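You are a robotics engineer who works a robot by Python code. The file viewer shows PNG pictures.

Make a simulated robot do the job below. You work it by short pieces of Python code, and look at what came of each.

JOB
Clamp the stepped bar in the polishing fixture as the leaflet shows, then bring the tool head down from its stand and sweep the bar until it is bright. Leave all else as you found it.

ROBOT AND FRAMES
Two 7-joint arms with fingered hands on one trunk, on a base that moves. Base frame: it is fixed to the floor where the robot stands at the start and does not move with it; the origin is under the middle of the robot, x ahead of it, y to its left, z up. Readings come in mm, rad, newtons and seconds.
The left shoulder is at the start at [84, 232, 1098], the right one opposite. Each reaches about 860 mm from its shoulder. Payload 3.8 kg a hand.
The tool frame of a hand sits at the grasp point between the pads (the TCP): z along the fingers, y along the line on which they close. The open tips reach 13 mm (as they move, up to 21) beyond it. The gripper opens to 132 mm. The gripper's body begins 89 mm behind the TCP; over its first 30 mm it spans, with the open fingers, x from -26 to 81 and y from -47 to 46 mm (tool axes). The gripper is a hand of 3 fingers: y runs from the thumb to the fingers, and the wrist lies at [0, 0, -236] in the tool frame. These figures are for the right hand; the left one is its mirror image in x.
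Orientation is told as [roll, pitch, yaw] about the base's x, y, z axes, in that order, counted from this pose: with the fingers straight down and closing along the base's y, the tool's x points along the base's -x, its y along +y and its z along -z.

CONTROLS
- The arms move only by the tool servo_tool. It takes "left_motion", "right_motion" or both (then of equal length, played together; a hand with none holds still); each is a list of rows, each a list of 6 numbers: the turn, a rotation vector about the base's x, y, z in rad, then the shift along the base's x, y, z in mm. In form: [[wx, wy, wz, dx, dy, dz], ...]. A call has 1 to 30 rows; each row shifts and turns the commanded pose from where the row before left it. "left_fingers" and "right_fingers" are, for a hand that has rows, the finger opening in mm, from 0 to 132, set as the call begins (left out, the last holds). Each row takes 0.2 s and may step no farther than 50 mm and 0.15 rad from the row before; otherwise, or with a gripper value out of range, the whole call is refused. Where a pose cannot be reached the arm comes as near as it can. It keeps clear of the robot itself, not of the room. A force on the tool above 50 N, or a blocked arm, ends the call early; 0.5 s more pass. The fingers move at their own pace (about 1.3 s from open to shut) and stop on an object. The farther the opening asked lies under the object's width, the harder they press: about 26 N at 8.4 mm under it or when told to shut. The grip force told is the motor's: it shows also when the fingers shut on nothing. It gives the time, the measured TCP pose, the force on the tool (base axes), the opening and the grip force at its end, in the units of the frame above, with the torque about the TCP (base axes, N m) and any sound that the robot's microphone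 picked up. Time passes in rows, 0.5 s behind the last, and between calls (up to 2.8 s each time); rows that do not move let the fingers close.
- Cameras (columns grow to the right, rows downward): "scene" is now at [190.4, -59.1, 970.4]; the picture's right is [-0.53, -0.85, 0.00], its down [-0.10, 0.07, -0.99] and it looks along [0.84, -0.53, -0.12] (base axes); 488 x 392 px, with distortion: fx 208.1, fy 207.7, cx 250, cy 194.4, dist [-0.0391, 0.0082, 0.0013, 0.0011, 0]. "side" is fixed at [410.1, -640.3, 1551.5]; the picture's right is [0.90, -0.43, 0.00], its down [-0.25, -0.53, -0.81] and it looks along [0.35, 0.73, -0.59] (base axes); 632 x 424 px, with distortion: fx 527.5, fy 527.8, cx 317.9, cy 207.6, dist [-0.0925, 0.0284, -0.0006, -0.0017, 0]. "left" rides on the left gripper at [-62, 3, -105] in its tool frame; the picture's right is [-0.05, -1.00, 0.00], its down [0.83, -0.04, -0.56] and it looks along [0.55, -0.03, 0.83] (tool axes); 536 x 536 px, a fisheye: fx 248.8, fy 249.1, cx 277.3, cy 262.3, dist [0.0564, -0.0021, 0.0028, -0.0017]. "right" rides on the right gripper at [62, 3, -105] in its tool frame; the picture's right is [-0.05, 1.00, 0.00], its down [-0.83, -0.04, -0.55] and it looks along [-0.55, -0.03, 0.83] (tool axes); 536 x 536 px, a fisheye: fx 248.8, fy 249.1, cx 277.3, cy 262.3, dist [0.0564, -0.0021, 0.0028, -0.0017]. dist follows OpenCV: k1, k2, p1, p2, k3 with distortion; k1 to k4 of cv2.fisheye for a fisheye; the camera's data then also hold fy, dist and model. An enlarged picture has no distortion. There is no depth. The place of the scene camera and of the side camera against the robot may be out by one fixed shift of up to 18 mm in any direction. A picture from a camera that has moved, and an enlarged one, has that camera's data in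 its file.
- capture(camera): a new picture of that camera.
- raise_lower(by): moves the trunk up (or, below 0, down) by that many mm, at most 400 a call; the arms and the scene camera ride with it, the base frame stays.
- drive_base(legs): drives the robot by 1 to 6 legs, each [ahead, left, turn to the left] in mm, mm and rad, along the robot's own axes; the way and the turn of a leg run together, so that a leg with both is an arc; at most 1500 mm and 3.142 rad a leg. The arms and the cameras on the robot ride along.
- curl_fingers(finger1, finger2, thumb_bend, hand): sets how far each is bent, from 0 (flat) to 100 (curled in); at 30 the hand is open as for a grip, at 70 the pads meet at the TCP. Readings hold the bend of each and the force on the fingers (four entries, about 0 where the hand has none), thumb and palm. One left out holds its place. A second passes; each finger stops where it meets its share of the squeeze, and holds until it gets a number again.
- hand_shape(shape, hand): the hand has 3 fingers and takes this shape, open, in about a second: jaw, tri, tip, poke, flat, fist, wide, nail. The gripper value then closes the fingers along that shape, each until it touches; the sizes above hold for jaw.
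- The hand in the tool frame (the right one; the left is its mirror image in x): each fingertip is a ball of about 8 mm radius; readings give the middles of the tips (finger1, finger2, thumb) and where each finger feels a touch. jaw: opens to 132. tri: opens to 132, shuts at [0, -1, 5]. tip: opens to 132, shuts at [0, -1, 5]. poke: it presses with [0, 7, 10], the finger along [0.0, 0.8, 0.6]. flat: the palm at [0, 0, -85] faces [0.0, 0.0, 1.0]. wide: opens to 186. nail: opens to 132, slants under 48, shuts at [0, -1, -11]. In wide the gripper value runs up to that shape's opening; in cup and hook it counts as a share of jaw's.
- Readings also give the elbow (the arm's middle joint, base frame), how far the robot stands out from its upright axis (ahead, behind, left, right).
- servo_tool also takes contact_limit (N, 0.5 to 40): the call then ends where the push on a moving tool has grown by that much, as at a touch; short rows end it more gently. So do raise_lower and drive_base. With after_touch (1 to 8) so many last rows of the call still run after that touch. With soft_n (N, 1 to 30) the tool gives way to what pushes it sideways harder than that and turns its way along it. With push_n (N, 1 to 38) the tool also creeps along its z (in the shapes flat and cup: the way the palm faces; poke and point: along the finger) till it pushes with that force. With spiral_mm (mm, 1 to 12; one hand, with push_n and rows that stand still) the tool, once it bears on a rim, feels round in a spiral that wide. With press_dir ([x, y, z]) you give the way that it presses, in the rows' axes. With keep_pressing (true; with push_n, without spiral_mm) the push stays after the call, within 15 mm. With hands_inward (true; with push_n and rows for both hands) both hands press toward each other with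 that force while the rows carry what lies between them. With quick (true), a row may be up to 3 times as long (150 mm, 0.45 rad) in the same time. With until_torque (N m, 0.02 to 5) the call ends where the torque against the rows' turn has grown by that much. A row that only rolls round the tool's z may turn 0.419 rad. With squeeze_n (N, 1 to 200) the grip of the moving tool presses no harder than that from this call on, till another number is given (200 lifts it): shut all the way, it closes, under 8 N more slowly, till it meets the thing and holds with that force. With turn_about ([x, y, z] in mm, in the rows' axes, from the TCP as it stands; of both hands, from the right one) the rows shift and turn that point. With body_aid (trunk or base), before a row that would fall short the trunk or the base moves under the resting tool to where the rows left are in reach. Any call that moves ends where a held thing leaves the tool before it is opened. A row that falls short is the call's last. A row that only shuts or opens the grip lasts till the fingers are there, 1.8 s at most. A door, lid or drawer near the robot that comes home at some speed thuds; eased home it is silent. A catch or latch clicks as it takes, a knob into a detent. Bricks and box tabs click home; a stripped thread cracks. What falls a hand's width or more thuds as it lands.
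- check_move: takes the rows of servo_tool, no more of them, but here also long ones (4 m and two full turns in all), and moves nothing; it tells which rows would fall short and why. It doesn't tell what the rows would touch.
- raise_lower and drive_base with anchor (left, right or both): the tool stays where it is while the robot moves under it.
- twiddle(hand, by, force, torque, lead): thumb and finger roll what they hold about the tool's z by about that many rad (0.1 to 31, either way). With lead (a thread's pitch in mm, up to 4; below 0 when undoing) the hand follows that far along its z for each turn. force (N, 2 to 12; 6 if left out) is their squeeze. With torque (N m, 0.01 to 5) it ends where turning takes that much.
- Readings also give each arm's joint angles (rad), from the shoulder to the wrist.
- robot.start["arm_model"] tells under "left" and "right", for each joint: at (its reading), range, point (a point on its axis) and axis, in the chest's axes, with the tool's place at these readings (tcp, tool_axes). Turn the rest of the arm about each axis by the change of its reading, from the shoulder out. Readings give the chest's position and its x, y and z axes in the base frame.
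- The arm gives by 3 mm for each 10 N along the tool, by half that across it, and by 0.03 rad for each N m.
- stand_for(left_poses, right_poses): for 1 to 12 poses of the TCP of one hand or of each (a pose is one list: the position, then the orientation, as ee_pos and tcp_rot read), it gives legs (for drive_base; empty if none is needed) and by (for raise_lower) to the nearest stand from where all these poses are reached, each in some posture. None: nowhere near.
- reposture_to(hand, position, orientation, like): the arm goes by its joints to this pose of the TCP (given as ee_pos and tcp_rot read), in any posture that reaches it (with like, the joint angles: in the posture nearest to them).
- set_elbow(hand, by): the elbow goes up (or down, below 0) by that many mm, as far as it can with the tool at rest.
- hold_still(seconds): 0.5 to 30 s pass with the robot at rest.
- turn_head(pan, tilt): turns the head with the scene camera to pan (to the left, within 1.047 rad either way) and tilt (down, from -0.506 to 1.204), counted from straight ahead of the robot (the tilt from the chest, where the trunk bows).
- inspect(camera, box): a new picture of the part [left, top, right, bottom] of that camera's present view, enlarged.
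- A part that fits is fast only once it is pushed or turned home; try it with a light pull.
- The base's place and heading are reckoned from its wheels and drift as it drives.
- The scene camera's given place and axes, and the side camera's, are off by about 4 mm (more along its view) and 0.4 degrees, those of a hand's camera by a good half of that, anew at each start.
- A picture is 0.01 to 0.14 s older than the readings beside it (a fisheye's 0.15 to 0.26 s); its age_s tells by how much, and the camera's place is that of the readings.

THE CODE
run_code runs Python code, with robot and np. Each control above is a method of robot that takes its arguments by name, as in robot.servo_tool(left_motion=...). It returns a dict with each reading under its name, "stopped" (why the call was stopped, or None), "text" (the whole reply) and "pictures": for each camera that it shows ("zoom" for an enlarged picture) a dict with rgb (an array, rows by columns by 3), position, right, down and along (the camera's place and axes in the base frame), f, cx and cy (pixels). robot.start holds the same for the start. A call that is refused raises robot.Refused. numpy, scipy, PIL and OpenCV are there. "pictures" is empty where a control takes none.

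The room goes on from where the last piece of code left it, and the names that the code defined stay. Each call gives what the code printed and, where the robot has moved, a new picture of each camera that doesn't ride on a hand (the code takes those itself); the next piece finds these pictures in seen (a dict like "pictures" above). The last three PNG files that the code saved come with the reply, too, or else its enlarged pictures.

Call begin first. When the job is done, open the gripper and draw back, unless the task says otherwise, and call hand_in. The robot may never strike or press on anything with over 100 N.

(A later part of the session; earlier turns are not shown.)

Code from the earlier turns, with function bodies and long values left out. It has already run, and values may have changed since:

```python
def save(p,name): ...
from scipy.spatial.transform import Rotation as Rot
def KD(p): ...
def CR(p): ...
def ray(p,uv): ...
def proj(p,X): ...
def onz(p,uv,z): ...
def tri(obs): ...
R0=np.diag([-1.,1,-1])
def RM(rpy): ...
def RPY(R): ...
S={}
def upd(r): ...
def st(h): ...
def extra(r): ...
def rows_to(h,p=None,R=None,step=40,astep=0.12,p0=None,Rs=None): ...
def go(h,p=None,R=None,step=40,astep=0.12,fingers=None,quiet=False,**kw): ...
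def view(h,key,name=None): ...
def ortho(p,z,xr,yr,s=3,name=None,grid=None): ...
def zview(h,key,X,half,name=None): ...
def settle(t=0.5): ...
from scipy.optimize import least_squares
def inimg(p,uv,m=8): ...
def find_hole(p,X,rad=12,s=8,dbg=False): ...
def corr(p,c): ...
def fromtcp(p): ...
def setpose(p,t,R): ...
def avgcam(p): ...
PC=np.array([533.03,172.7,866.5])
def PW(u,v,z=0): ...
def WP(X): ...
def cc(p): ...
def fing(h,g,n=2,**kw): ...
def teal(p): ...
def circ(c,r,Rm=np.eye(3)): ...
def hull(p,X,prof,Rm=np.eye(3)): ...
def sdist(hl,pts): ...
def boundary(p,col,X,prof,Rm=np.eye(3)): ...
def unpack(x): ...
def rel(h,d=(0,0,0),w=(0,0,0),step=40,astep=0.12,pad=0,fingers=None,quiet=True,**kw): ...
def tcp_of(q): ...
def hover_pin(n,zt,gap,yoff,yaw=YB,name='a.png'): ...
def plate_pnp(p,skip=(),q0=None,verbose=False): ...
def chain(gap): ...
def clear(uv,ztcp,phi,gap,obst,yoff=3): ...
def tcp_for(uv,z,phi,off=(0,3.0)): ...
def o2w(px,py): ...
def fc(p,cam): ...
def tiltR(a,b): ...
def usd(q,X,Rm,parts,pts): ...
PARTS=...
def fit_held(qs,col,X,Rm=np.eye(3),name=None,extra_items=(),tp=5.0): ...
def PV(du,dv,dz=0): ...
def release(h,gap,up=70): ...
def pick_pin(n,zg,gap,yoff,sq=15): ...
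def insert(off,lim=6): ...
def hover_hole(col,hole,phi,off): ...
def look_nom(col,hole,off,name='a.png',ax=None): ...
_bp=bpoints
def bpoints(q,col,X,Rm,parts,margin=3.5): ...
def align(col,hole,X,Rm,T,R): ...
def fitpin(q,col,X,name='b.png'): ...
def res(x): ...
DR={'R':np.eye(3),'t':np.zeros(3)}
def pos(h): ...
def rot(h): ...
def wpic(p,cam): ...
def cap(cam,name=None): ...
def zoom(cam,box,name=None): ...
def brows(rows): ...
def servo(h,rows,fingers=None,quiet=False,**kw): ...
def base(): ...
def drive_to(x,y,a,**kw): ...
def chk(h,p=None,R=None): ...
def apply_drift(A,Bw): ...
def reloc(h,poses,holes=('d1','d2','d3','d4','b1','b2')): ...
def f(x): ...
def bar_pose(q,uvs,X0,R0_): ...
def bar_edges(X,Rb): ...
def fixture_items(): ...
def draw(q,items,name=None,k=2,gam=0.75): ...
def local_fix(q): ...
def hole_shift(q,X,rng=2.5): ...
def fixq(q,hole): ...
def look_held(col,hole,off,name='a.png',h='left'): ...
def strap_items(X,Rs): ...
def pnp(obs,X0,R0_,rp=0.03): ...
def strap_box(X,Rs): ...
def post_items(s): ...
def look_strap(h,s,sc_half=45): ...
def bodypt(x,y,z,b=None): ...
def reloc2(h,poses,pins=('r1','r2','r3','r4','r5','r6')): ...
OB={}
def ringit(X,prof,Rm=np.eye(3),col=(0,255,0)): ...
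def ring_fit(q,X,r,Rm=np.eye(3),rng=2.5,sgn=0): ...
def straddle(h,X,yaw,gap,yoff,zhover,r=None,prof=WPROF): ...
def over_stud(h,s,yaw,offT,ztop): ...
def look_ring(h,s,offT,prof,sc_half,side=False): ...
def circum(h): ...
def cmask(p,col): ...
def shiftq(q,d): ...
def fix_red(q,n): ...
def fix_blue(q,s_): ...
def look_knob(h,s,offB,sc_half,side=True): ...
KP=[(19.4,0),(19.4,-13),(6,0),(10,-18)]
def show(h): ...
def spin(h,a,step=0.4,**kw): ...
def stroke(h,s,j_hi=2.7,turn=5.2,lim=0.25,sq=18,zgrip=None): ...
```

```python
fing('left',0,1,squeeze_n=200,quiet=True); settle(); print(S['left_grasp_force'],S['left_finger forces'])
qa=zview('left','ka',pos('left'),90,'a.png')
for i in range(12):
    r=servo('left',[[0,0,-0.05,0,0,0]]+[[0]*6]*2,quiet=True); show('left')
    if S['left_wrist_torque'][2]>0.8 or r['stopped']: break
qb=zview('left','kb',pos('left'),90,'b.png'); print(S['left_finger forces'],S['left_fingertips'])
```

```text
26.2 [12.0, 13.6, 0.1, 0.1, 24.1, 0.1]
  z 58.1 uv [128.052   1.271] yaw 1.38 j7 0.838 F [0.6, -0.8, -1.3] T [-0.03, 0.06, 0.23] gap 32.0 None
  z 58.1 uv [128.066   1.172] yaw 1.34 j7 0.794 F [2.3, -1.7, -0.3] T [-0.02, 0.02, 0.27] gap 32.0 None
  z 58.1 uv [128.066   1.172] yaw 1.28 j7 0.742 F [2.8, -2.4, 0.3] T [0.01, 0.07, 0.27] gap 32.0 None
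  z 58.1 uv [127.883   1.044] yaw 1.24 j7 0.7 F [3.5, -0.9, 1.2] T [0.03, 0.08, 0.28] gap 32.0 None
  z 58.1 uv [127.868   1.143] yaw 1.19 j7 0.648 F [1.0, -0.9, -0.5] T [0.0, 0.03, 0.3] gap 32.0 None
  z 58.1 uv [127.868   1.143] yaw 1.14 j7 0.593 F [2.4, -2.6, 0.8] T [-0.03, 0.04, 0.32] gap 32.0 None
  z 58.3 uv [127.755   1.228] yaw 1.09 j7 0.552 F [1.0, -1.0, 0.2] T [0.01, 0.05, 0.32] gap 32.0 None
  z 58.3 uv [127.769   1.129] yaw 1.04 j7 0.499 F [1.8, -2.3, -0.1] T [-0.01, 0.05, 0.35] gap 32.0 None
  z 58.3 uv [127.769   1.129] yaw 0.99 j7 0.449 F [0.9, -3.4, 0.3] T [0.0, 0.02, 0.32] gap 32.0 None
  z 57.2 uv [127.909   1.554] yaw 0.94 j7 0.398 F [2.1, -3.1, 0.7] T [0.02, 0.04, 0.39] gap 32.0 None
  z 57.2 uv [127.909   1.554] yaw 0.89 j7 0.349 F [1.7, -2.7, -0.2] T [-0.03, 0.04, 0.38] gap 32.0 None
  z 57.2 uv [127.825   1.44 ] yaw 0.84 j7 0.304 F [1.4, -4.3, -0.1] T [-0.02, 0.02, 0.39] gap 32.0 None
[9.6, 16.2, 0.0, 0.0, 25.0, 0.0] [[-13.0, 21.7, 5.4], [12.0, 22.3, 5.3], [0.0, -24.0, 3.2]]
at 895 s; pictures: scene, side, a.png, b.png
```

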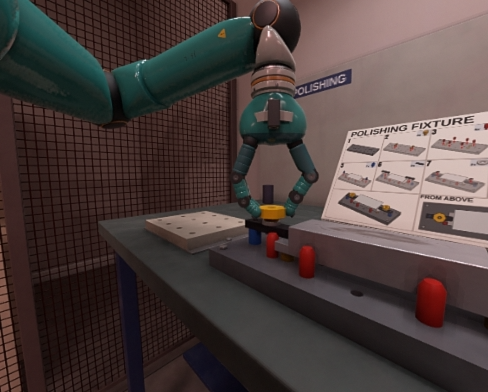

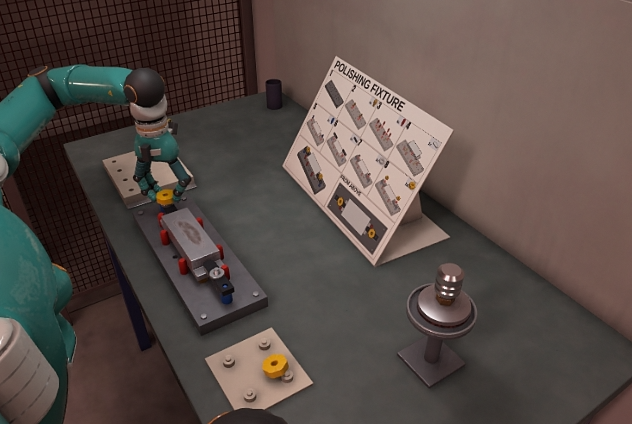

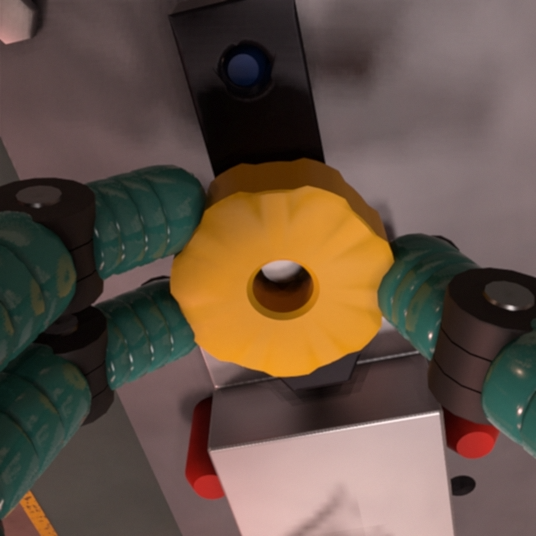

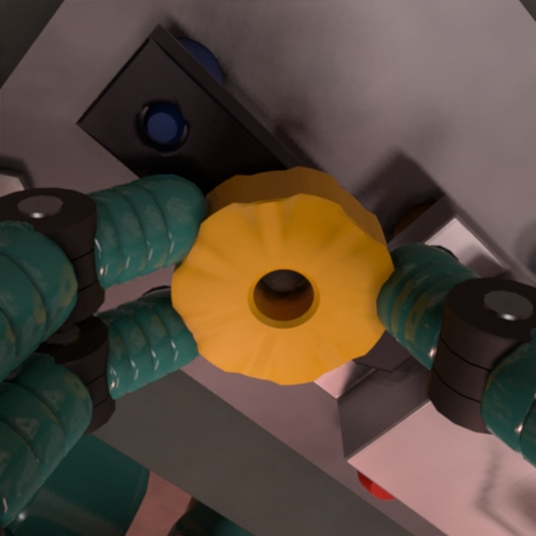

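```python
def tighten(h,target,n=14,st_=0.1):
    prev=0
    for i in range(n):
        r=servo(h,[[0,0,-st_/2,0,0,0]]*2+[[0]*6]*3,quiet=True); t=S[h+'_wrist_torque'][2]
        print('  yaw %.2f T %.2f'%(RPY(rot(h))[2],t),S[h+'_ft_force'],S[h+'_finger_gap'],S[h+'_finger forces'][:5])
        if t>target or r['stopped'] or t<prev-0.15 or abs(S[h+'_joint angles'][6])>2.8: break
        prev=max(prev,t)
tighten('left',0.7)
qb=zview('left','kb',pos('left'),90,'b.png');
```

```text
yaw 0.75 T 0.40 [0.8, -2.3, -1.4] 32.0 [9.7, 16.2, 0.1, 0.0, 25.0]
  yaw 0.65 T 0.43 [2.7, -3.3, -0.2] 32.0 [9.6, 16.3, 0.1, 0.0, 24.9]
  yaw 0.55 T 0.41 [-0.4, -4.6, -0.6] 31.9 [9.1, 17.0, 0.0, 0.1, 25.4]
  yaw 0.44 T 0.49 [0.3, -4.4, 0.0] 31.9 [9.3, 17.2, 0.0, 0.0, 25.6]
  yaw 0.35 T 0.49 [0.2, -5.6, 0.2] 31.9 [9.6, 17.4, 0.0, 0.1, 26.3]
  yaw 0.25 T 0.54 [-1.3, -4.7, -0.3] 31.6 [10.4, 17.7, 0.0, 0.0, 26.8]
  yaw 0.15 T 0.57 [-3.8, -4.2, 0.8] 31.4 [10.0, 18.9, 0.0, 0.0, 27.2]
  yaw 0.05 T 0.63 [-2.6, -5.3, 0.2] 31.4 [10.4, 19.4, 0.0, 0.1, 28.5]
  yaw -0.05 T 0.61 [-3.1, -5.4, -0.2] 31.5 [10.6, 19.5, 0.1, 0.1, 28.8]
  yaw -0.14 T 0.85 [-5.4, -4.6, -0.3] 31.8 [11.3, 22.3, 0.0, 0.0, 30.7]
at 906 s; pictures: scene, side, b.png
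```

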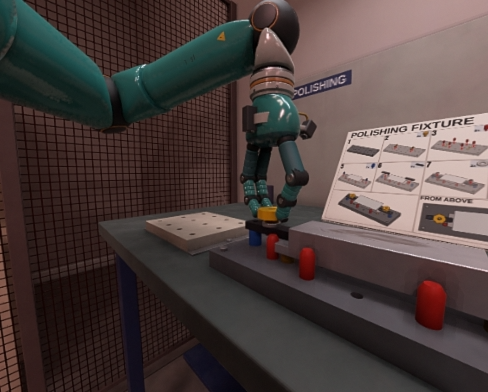

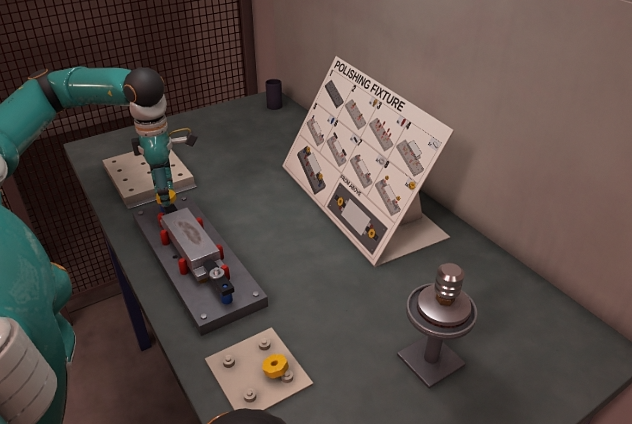

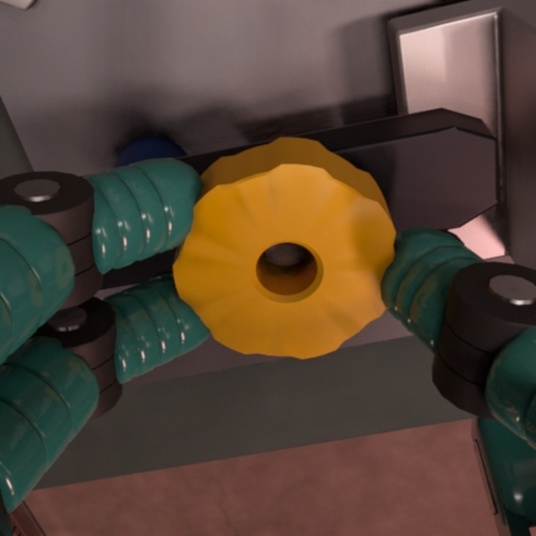

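```python
servo('left',[[0,0,0.04,0,0,0]]*2+[[0]*6]*2); fing('left',48,4,quiet=True); rel('left',[0,0,20],step=5); rel('left',[0,0,70])
zview('scene',None,PW(128,0,40),34,'c.png')
go('left',[480,430,1060],[0,0,0.3],quiet=True)
upd(robot.turn_head(pan=-0.6,tilt=0.25))
K2=OB['K2']; qs_=[]
go('right',[560,-250,1020],[0,0,0.3],quiet=True)
for y_ in(0.128,1.6,-1.44):
    go('right',[K2[0],K2[1],935],[0,0,y_],fingers=100,quiet=True); settle(); qs_.append(cc(zview('right','h',K2,60)))
qs_.append(fc(zview('scene','sc',K2,30),'scene'))
PARTS['K']=[[(19.4,5),(19.4,18)],[(10,0),(10,5)]]
ax0=np.array([-0.2,0.2,1.]); ax0/=np.linalg.norm(ax0); R_0=tiltR(-ax0[1],ax0[0])
X,Rm,e,nb=fit_held(qs_[:3],'K',K2-18*ax0,R_0,name='a.png',tp=1); print(X,Rm[:,2],e,nb,X+18*Rm[:,2])
draw(qs_[3],ringit(X+18*Rm[:,2],KP,Rm),'b.png');
```

```text
left t 907.0 p [515.148 299.402 924.   ] rpy [-0.007, 0.007, -0.066] F [-4.8, -3.1, -0.7] T [0.04, 0.04, 0.29] gap 31.7 gf 25.6 stop None
[ 580.972 -151.202  851.894] [-0.064  0.279  0.958] 0.6783162132075734 [541, 544, 542] [ 579.823 -146.184  869.143]
at 929 s; pictures: scene, side, c.png, a.png, b.png
```

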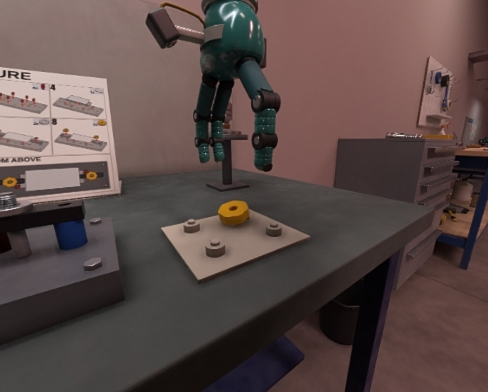

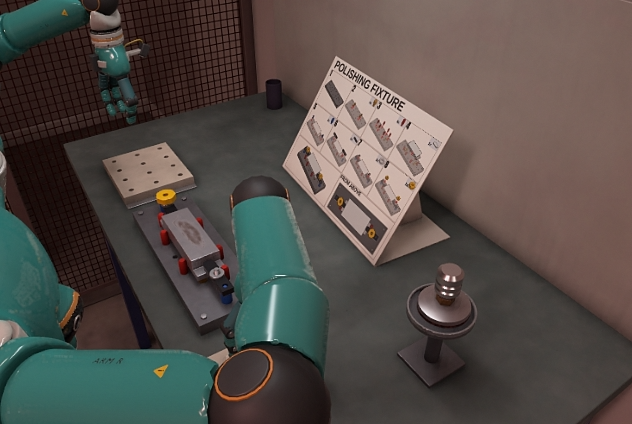

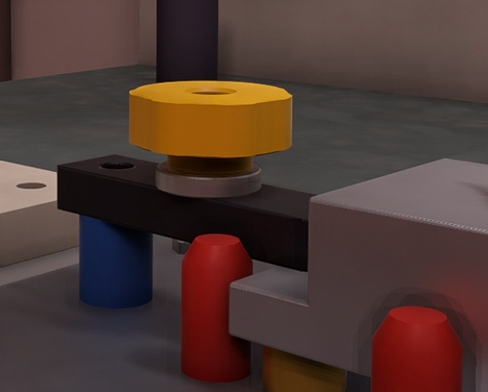

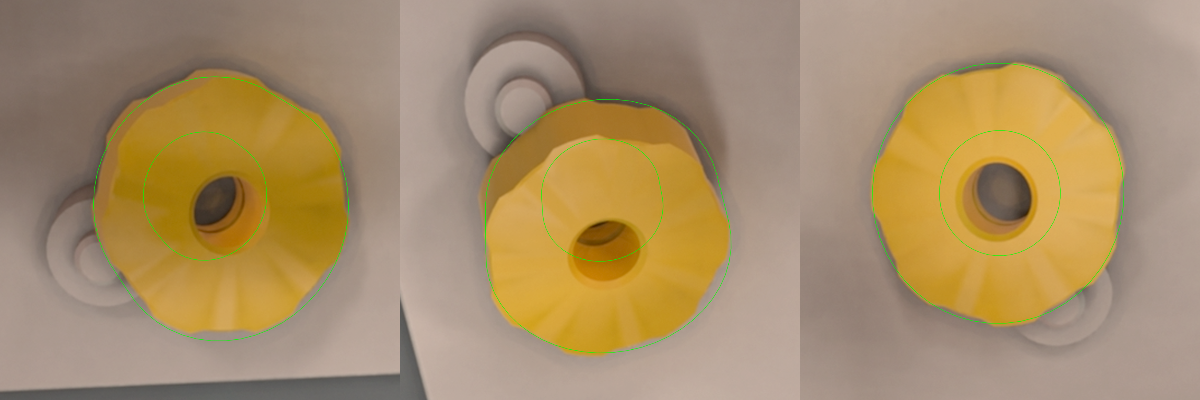

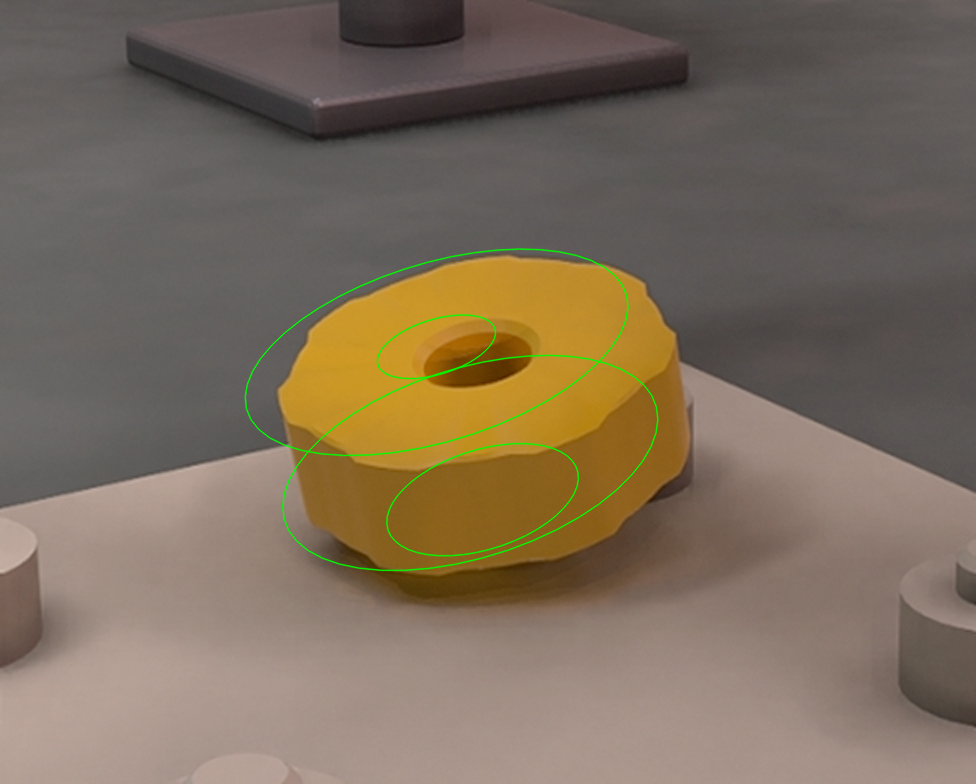

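```python
def panel2px(q,X,uv):
    s=q['f']/((X-q['position'])@CR(q)[:,2]); c=proj(q,X+[0,0,4]); return c+(np.array(uv)-200)*34*s/200
tops=[panel2px(q,X,u) for q,u in zip(qs_,[(229,212),(205,253),(197,200)])]
Xt,e=tri(list(zip(qs_[:3],tops))); print(Xt,e)
qsc=shiftq(qs_[3],np.array([477,353])/2-proj(qs_[3],Xt))
b,s=_bp(qsc,'G',Xt-18*Rm[:,2],Rm,PARTS['K'],4)
def f(x):
    Rk=tiltR(*x); return usd(qsc,Xt-17.5*Rk[:,2],Rk,[[(19.2,5),(19.2,17.5)],[(10,0),(10,5)]],b)/s
so=least_squares(f,[-0.25,-0.1],loss='soft_l1',f_scale=0.5); Rk=tiltR(*so.x); print('scene axis',Rk[:,2],np.abs(so.fun).mean())
bot=panel2px(qs_[2],X,(203,193)); d=ray(qs_[2],bot); o=qs_[2]['position']; t=(Xt-o)@d+17; Bp=o+d*t; a=Xt-Bp; print('bore axis',a/np.linalg.norm(a))
draw(qsc,ringit(Xt,KP,Rk),'b.png');
```

```text
[ 579.67  -146.682  867.696] [0.973 0.767 0.558]
scene axis [-0.167  0.208  0.964] 0.8244607525686913
bore axis [-0.112  0.281  0.953]
at 929 s; pictures: b.png
```

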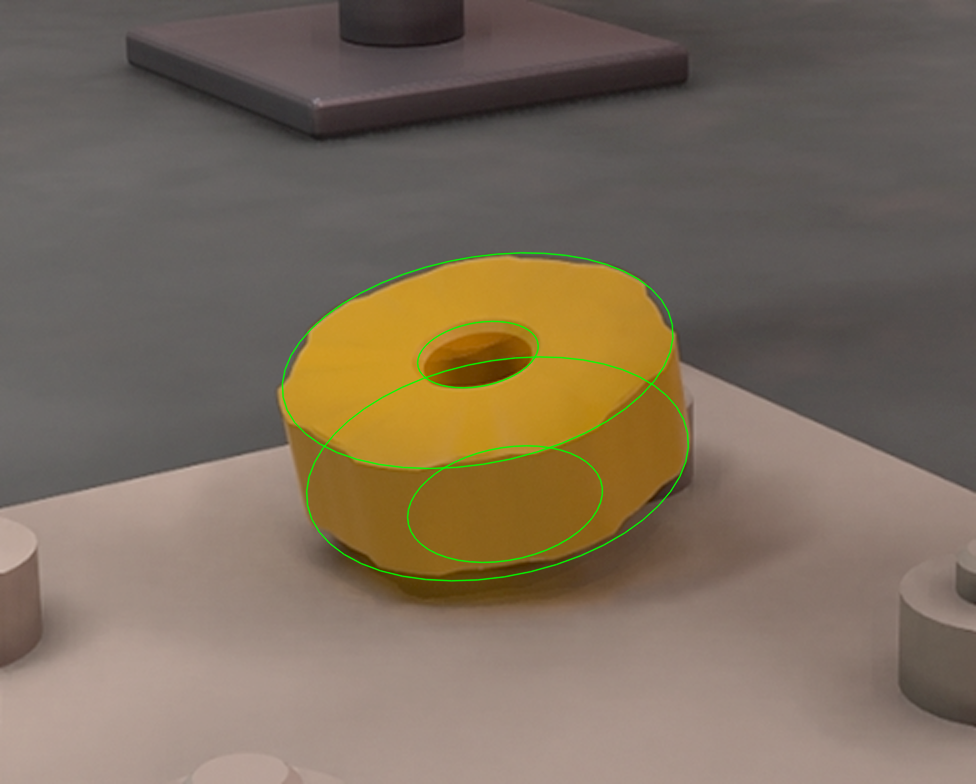

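```python
ax=np.array([-0.16,0.22,0.962]); ax/=np.linalg.norm(ax); Xt=np.array([579.6,-147,867.3])
ty=np.cross(ax,[0,0,1.]); ty/=np.linalg.norm(ty); tz=-ax; Rg=np.c_[np.cross(ty,tz),ty,tz]; print(ty,RPY(Rg))
KT=np.array([0,0.8,-1.8]); tgt=Xt-Rg@KT
assert chk('right',tgt+60*ax,Rg) and chk('right',tgt,Rg)
go('right',tgt+60*ax,Rg,fingers=54,quiet=True); go('right',tgt+22*ax,Rg,step=8,quiet=True); settle()
q=cc(zview('right','h',Xt,85)); T,R=tcp_of(q); Y,sc=ring_fit(q,Xt,6.2,Rg@R0); print(Y-Xt,sc,R.T@(Y-T),Rot.from_matrix(Rg@R.T).as_rotvec())
draw(q,ringit(Y,KP,Rg@R0),'a.png');
```

```text
[ 0.809  0.588 -0.   ] [-0.    -0.276 -0.942]
every row is in reach
every row is in reach
[ 0.485 -0.242  0.136] 25.0 [ 2.467 -0.862 21.645] [-0.001  0.002 -0.001]
at 932 s; pictures: scene, side, a.png
```

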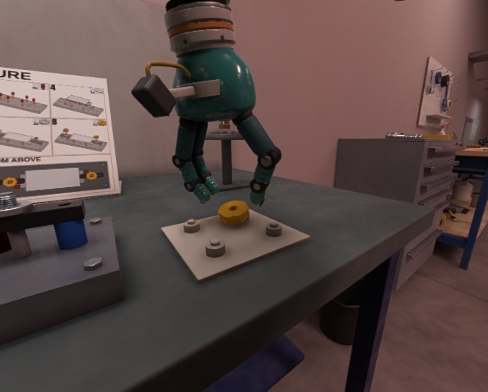

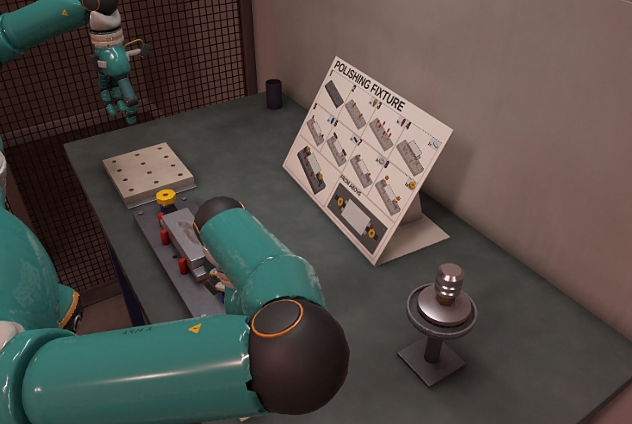

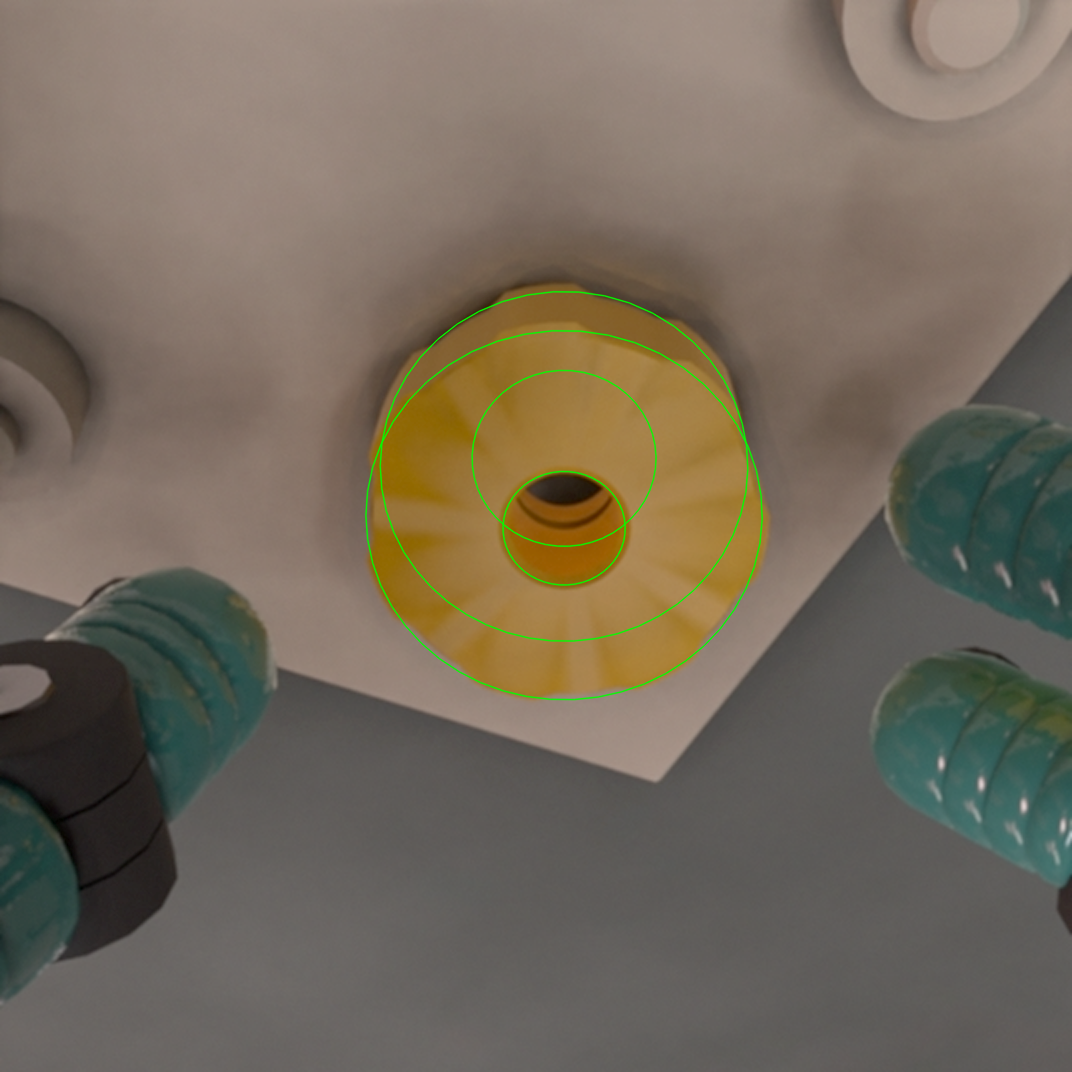

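```python
d=R.T@(Y-T)-KT; rel('right',R@[d[0],d[1],0]); r=rel('right',R@[0,0,d[2]],step=3,contact_limit=3); settle()
q=cc(zview('right','h',Y,85)); T,R=tcp_of(q); Y2,sc=ring_fit(q,Y,6.2,Rg@R0); d=R.T@(Y2-T)-KT; print(d,sc); draw(q,ringit(Y2,KP,Rg@R0),'b.png')
if 0.8<np.hypot(*d[:2])<3: rel('right',R@[d[0],d[1],0])
fing('right',0,1,squeeze_n=18); settle(); print(S['right_fingertips'],S['right_finger forces'],circum('right'))
servo('right',[list(np.r_[0,0,0,ax*3])]*5+[[0,0,0,0,0,8]]*5+[[0]*6]*2); print(S['right_fingertips'],S['right_finger forces'],circum('right'))
go('right',[575,-120,975],[0,0,-0.3],step=20,astep=0.08,quiet=True); upd(robot.turn_head(pan=0.0,tilt=0.15))
c,_=circum('right'); KT=np.array([c[0],c[1]-1,-2.5])
over_stud('right',-1,0.128,KT,51+18+6)
X=look_ring('right',-1,KT,KP,45)
```

```text
[ 0.359  0.501 -0.286] 23.343618
right t 936.7 p [ 578.318 -149.055  865.2  ] rpy [0.003, -0.275, -0.924] F [-0.7, 0.2, 0.0] T [-0.03, 0.0, 0.0] gap 32.5 gf 12.9 stop None
[[11.6, 23.7, 5.7], [-12.2, 22.6, 5.3], [0.5, -25.6, 3.7]] [5.9, 5.3, 0.0, 0.0, 10.8, 0.0] (array([0.759, 0.241]), np.float64(25.842619916701498))
right t 939.6 p [ 577.192 -144.735  920.5  ] rpy [0.003, -0.275, -0.924] F [-1.0, 0.1, 0.1] T [0.01, 0.02, 0.01] gap 32.7 gf 12.8 stop None
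[[11.6, 23.7, 5.7], [-12.2, 22.6, 5.3], [0.5, -25.6, 3.7]] [5.9, 5.3, 0.0, 0.1, 10.7, 0.0] (array([0.759, 0.241]), np.float64(25.842619916701498))
every row is in reach
centre [-129.895   -1.585   75.03 ]
at 947 s; pictures: scene, side, a.png, b.png
```

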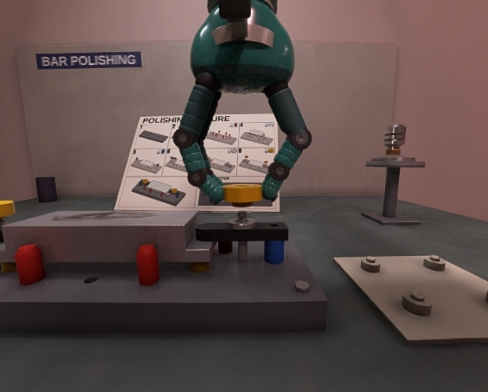

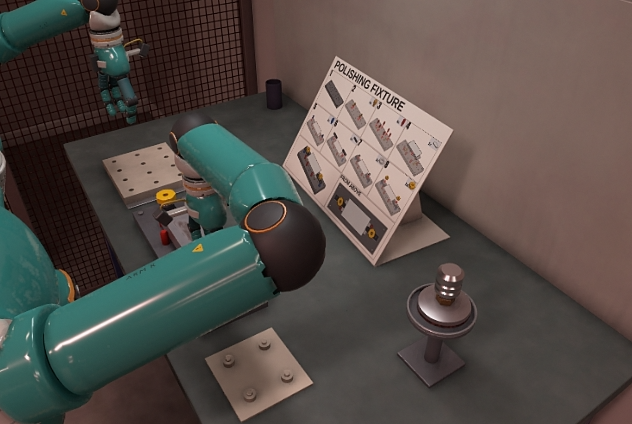

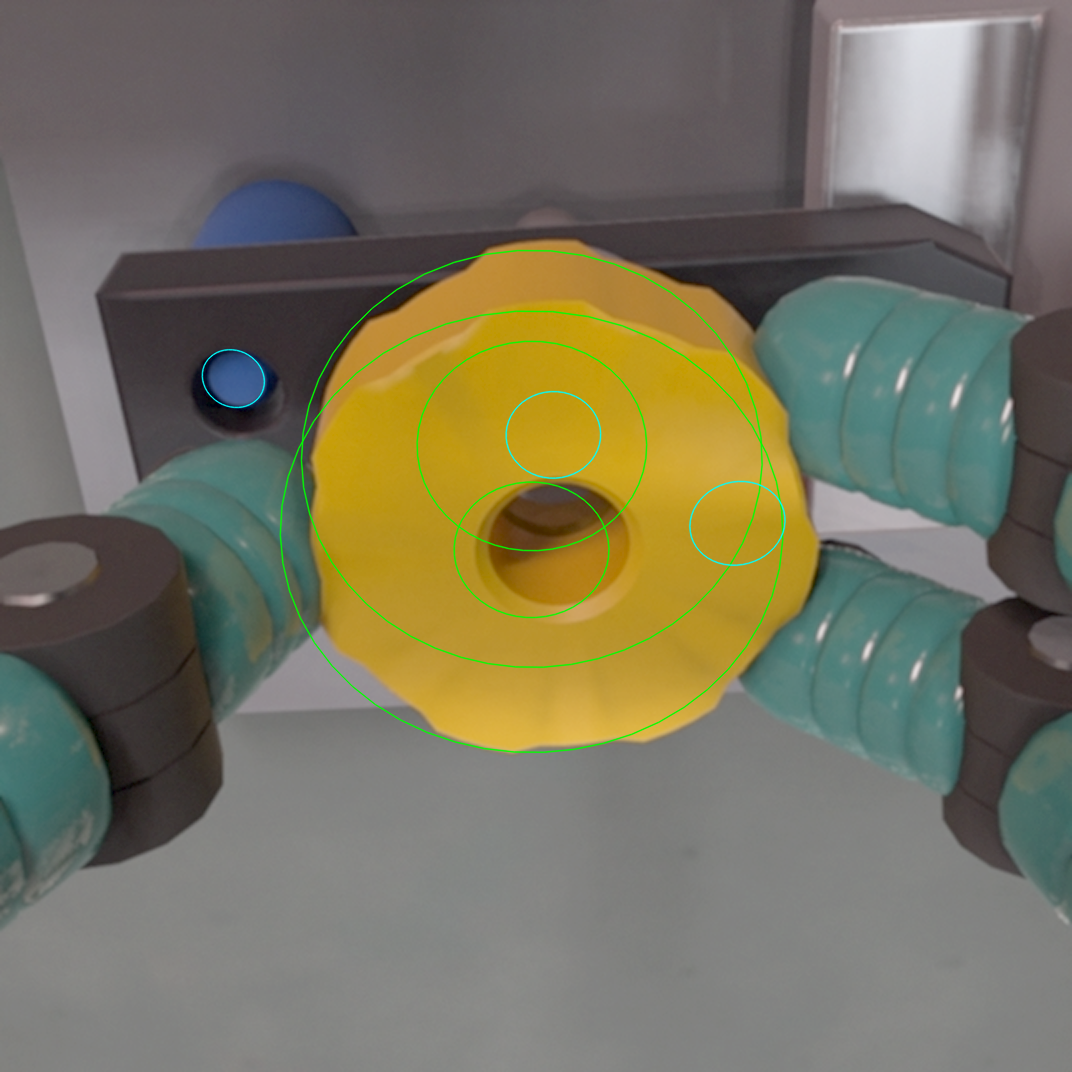

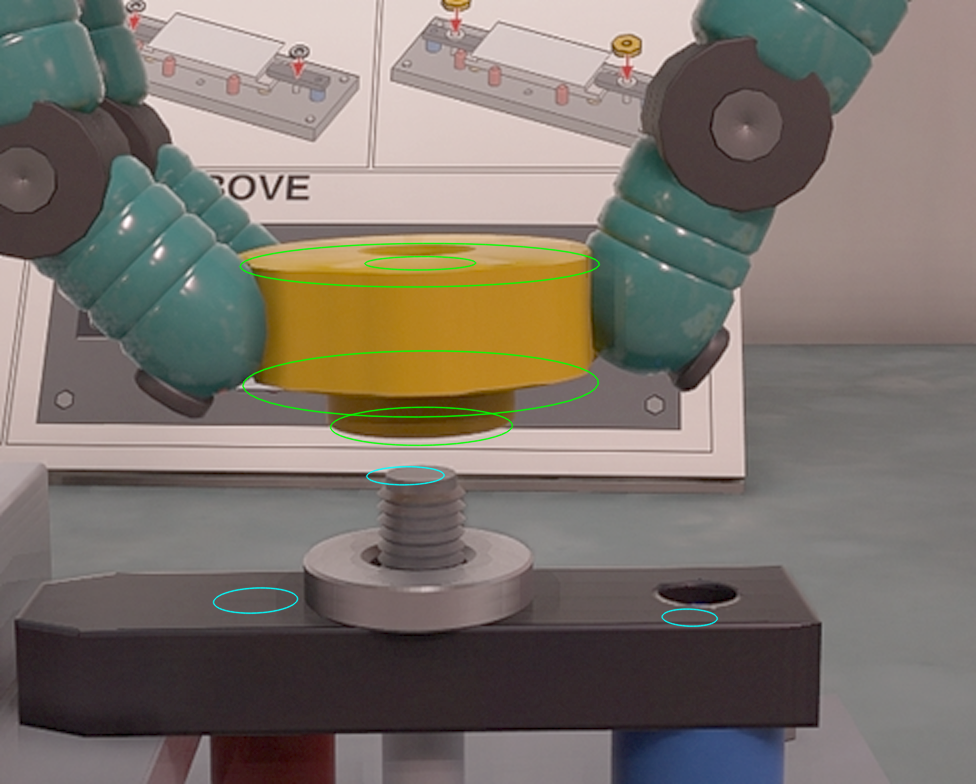

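```python
KT=np.array([1.55,1.45,-3.9])
Rg=RM([0,0,1.70]); go('right',PW(-128,0,51+18+3)-Rg@KT,Rg,astep=0.12,quiet=True)
X=look_ring('right',-1,KT,KP,45); print(S['right_joint angles'])
```

```text
centre [-126.894    0.46    71.572]
[2.157, 0.761, -1.293, 1.902, 1.801, -1.578, -1.532]
at 951 s; pictures: scene, side, a.png, b.png
```

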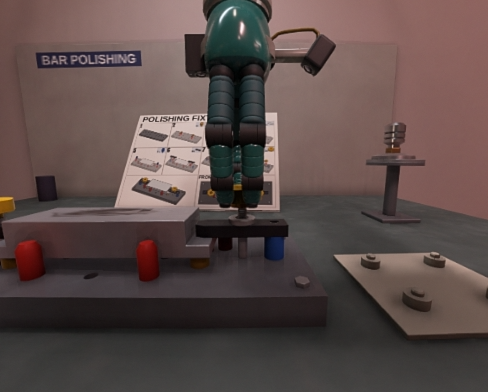

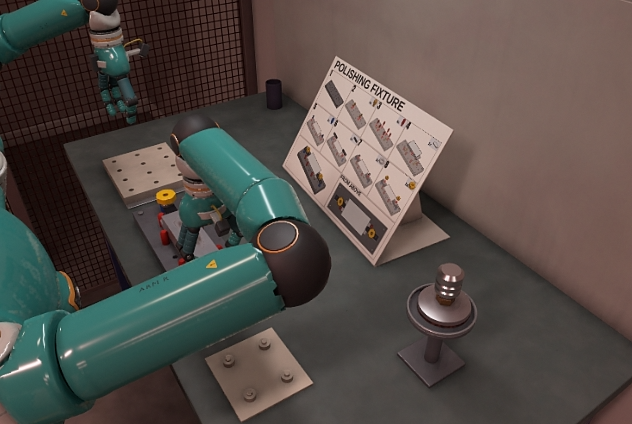

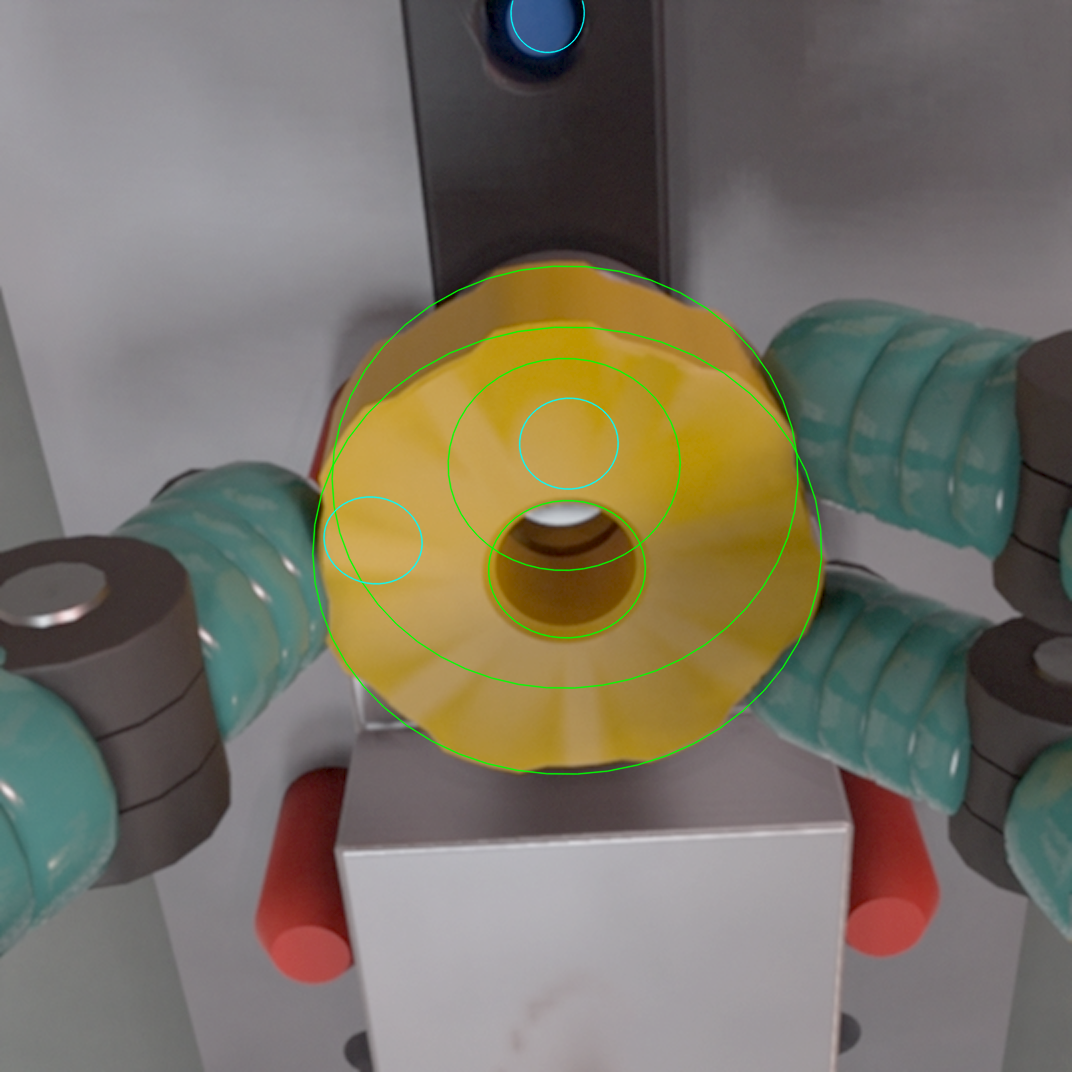

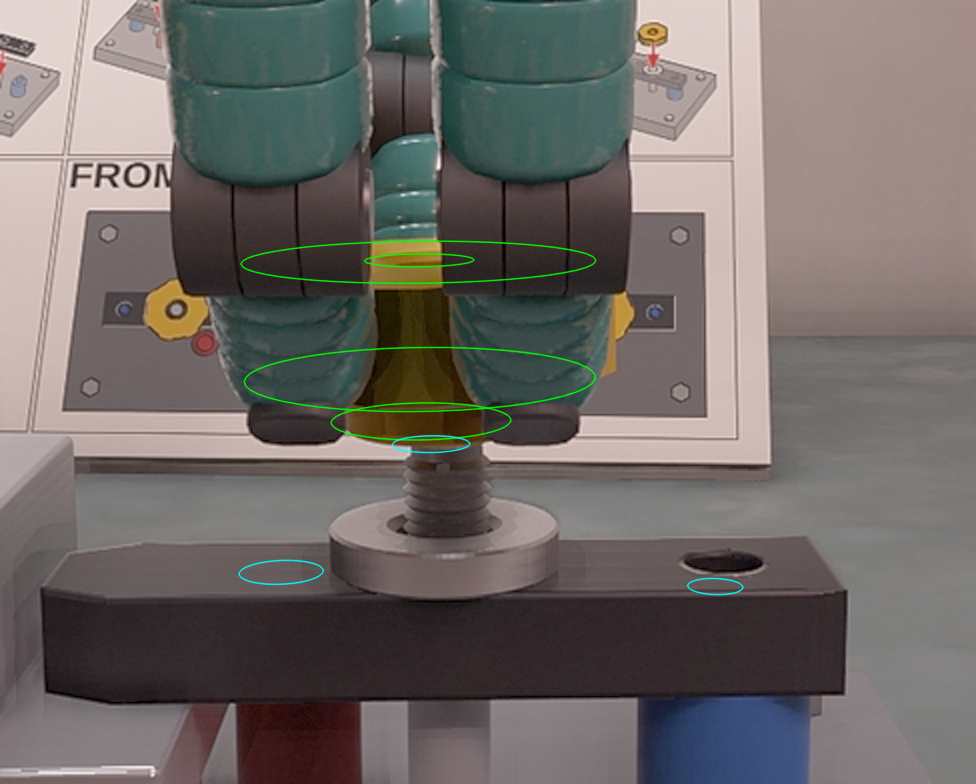

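```python
rel('right',PV(-0.7,0,0))
r=servo('right',[[0,0,0,0,0,-0.8]]*14,contact_limit=4); show('right')
zview('scene',None,PW(-128,0,48),42,'a.png')
if pos('right')[2]-PC[2]<64.5:
    for i in range(3):
        R=rot('right'); r=servo('right',[[0,0,-0.2,0,0,0]]*7,push_n=3,until_torque=0.25,turn_about=list(map(float,DR['R'].T@R@[1.3,1.3,0])),quiet=True); show('right')
        if r['stopped']: break
zview('scene',None,PW(-128,0,48),42,'b.png');
```

```text
right t 954.1 p [550.303  47.358 928.3  ] rpy [0.0, 0.001, 1.71] F [0.0, 0.2, 1.0] T [0.01, 0.04, 0.05] gap 32.0 gf 15.1 stop stopped in row 10 (right hand): the force on the tool changed by as much as was asked; the commanded pose now lies on the row's line, as far along as the tool got
  z 61.8 uv [-126.522    1.043] yaw 1.69 j7 -1.529 F [0.0, 0.2, 1.0] T [0.01, 0.04, 0.05] gap 32.0 stopped in row 10 (right hand): the force on the tool changed by as much as was asked; the commanded pose now lies on the row's line, as far along as the tool got
  z 62.6 uv [-129.624    2.205] yaw 0.28 j7 -0.138 F [-0.9, 0.7, 2.8] T [0.07, 0.0, 0.07] gap 32.0 None
  z 61.5 uv [-129.869   -0.257] yaw -1.11 j7 1.248 F [0.7, -0.9, 3.1] T [0.01, 0.0, 0.04] gap 31.9 None
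  z 61.4 uv [-127.91   -1.89] yaw -2.51 j7 2.635 F [0.4, 0.5, -0.1] T [0.0, -0.02, 0.06] gap 32.4 None
at 960 s; pictures: scene, side, a.png, b.png
```

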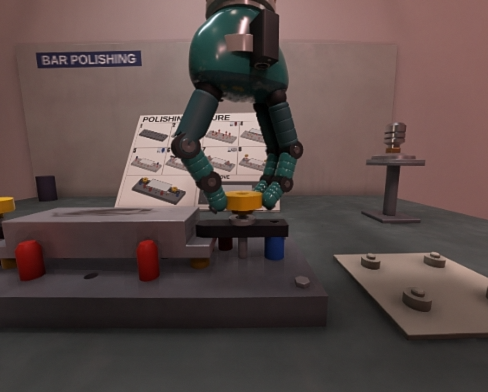

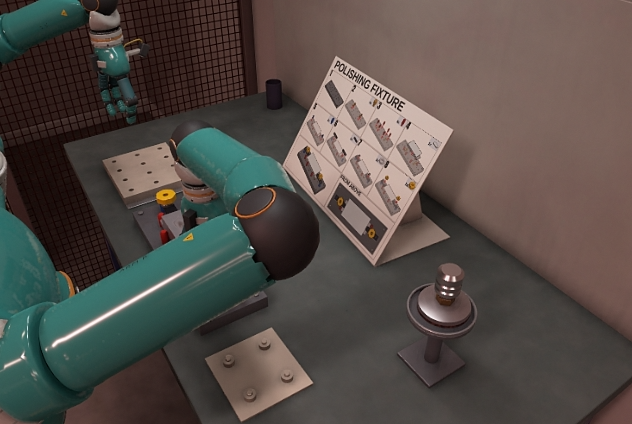

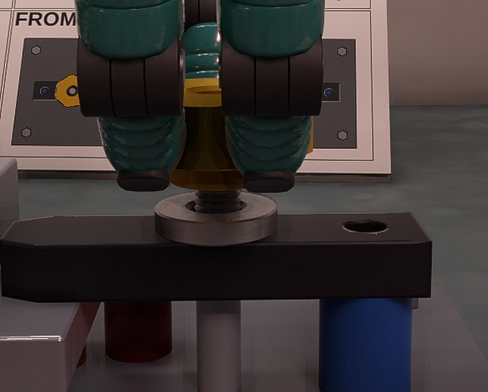

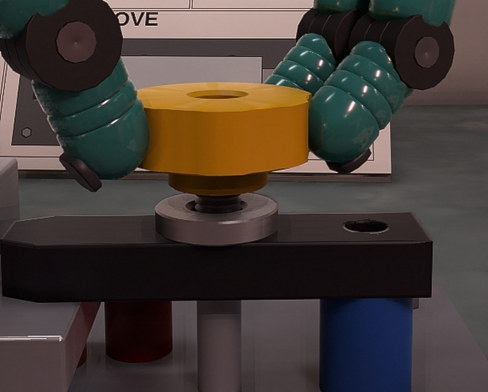

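```python
for k in range(5):
    done=stroke('right',-1,j_hi=2.6,turn=5.1,zgrip=max(62.5-1.25*k,59))
    if k==0: zview('scene',None,PW(-128,0,48),42,'a.png')
    if done: break
zview('scene',None,PW(-128,0,48),42,'b.png');
```

```text
z 63.0 uv [-128.411   -0.548] yaw 2.72 j7 -2.536 F [0.5, 0.3, 0.1] T [0.0, -0.01, 0.02] gap 32.0 None
  z 61.2 uv [-125.757    0.651] yaw 0.17 j7 0.009 F [1.0, 3.0, 1.8] T [0.1, 0.0, 0.07] gap 31.9 None
  z 59.9 uv [-128.975   -0.833] yaw -2.38 j7 2.534 F [1.6, 1.1, 2.0] T [-0.07, -0.11, 0.07] gap 31.9 None
  z 62.2 uv [-128.344    0.371] yaw 2.76 j7 -2.557 F [0.6, 1.6, -0.1] T [-0.07, 0.02, 0.0] gap 31.7 None
  z 60.8 uv [-128.766   -0.196] yaw 0.20 j7 -0.007 F [0.0, 0.4, 0.5] T [0.0, -0.01, 0.03] gap 31.7 None
  z 60.4 uv [-127.337   -0.289] yaw -2.35 j7 2.538 F [0.4, 0.9, 1.7] T [-0.03, -0.02, 0.02] gap 31.7 None
  z 61.2 uv [-128.006    0.825] yaw 2.79 j7 -2.594 F [1.0, 1.9, 0.6] T [0.01, 0.01, -0.03] gap 31.5 None
  z 59.2 uv [-127.931   -0.376] yaw 0.24 j7 -0.054 F [-3.0, 0.2, 0.4] T [0.03, -0.01, 0.06] gap 31.5 None
  z 58.4 uv [-126.775    0.703] yaw -2.31 j7 2.484 F [-3.1, 2.8, 2.9] T [-0.01, 0.01, 0.01] gap 31.6 None
  z 58.0 uv [-128.277    1.291] yaw 2.77 j7 -2.566 F [0.7, 0.0, -0.6] T [-0.04, 0.01, -0.04] gap 33.2 None
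  z 57.5 uv [-128.524   -0.464] yaw 0.21 j7 -0.014 F [-3.4, 0.2, 2.3] T [0.04, 0.03, 0.03] gap 32.1 None
  z 57.1 uv [-129.071    1.882] yaw -2.34 j7 2.529 F [0.2, 1.4, 1.9] T [0.01, -0.03, 0.07] gap 32.0 None
  z 59.5 uv [-130.296    0.59 ] yaw 2.79 j7 -2.597 F [0.6, -1.2, 0.2] T [0.0, 0.0, -0.05] gap 32.0 None
  z 59.5 uv [-128.917   -1.229] yaw 1.21 j7 -1.023 F [-0.5, -0.2, -0.2] T [0.0, 0.02, 0.05] gap 31.9 stopped in row 9 (right hand): the torque grew by the amount asked; the commanded pose is now the measured one
at 1028 s; pictures: scene, side, a.png, b.png
```

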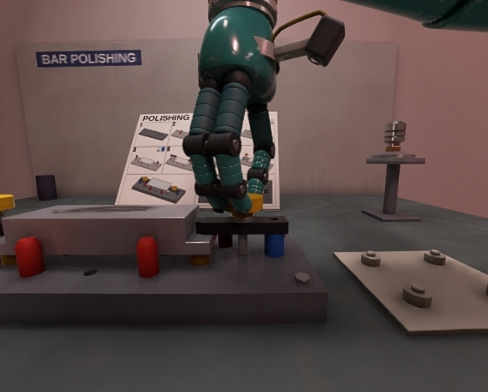

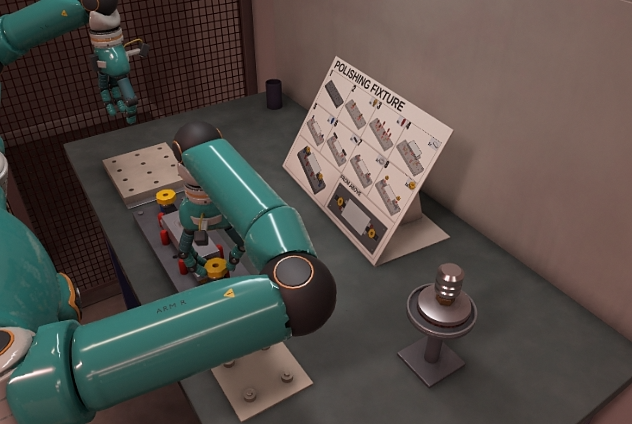

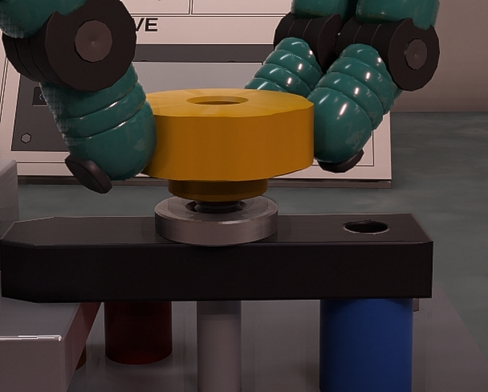

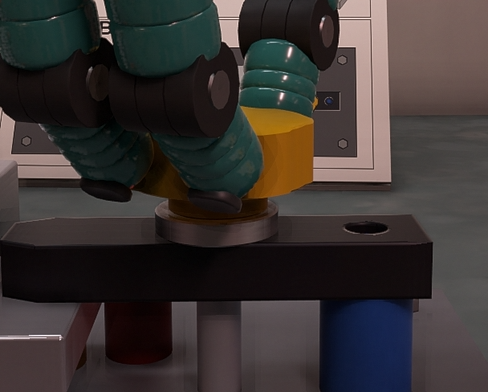

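```python
fing('right',0,1,squeeze_n=200,quiet=True); settle()
zview('right',None,pos('right'),90,'a.png')
tighten('right',0.72,n=22)
zview('right',None,pos('right'),90,'b.png');
```

```text
yaw 1.12 T 0.28 [0.9, -0.1, 0.0] 31.5 [12.4, 12.8, 0.0, 0.0, 22.6]
  yaw 1.03 T 0.27 [-2.3, -0.6, 2.2] 31.5 [13.6, 13.9, 0.0, 0.0, 22.7]
  yaw 0.92 T 0.27 [-0.2, 0.2, 0.5] 31.5 [12.5, 13.7, 0.0, 0.1, 23.1]
  yaw 0.83 T 0.29 [-3.5, 0.2, -0.2] 31.5 [13.3, 13.9, 0.1, 0.0, 22.9]
  yaw 0.73 T 0.34 [-3.0, -0.2, -0.6] 31.5 [13.5, 13.8, 0.1, 0.0, 22.7]
  yaw 0.63 T 0.39 [-3.5, -0.8, 1.2] 31.5 [13.6, 13.7, 0.0, 0.0, 22.8]
  yaw 0.53 T 0.39 [-2.1, 0.1, -0.9] 31.1 [13.8, 13.5, 0.0, 0.0, 23.3]
  yaw 0.43 T 0.41 [-3.3, -1.0, -0.3] 31.1 [13.8, 13.6, 0.1, 0.0, 23.5]
  yaw 0.33 T 0.44 [-4.6, 0.6, -0.3] 31.4 [14.8, 13.5, 0.1, 0.1, 22.0]
  yaw 0.23 T 0.49 [-5.3, 1.3, 0.2] 31.4 [15.1, 13.2, 0.0, 0.1, 22.3]
  yaw 0.14 T 0.48 [-5.3, 1.0, 0.7] 31.7 [15.9, 12.8, 0.1, 0.0, 22.8]
  yaw 0.03 T 0.47 [-4.3, 3.7, -0.4] 31.5 [17.6, 13.0, 0.0, 0.0, 22.0]
  yaw -0.06 T 0.52 [-4.6, 0.8, -0.7] 31.7 [18.3, 12.6, 0.1, 0.0, 23.6]
  yaw -0.17 T 0.58 [-4.1, 2.8, -0.7] 31.7 [19.2, 13.0, 0.1, 0.0, 23.1]
  yaw -0.26 T 0.54 [-4.3, 4.1, -0.1] 31.5 [19.3, 13.7, 0.1, 0.0, 23.7]
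  yaw -0.36 T 0.64 [-6.0, 3.6, 0.1] 31.5 [19.7, 13.8, 0.0, 0.0, 24.6]
  yaw -0.46 T 0.67 [-6.2, 3.6, -0.2] 31.7 [19.9, 14.7, 0.0, 0.0, 22.8]
  yaw -0.57 T 0.35 [-8.6, 9.3, -0.3] 30.9 [15.2, 15.3, 0.0, 0.1, 17.9]
at 1049 s; pictures: scene, side, a.png, b.png
```

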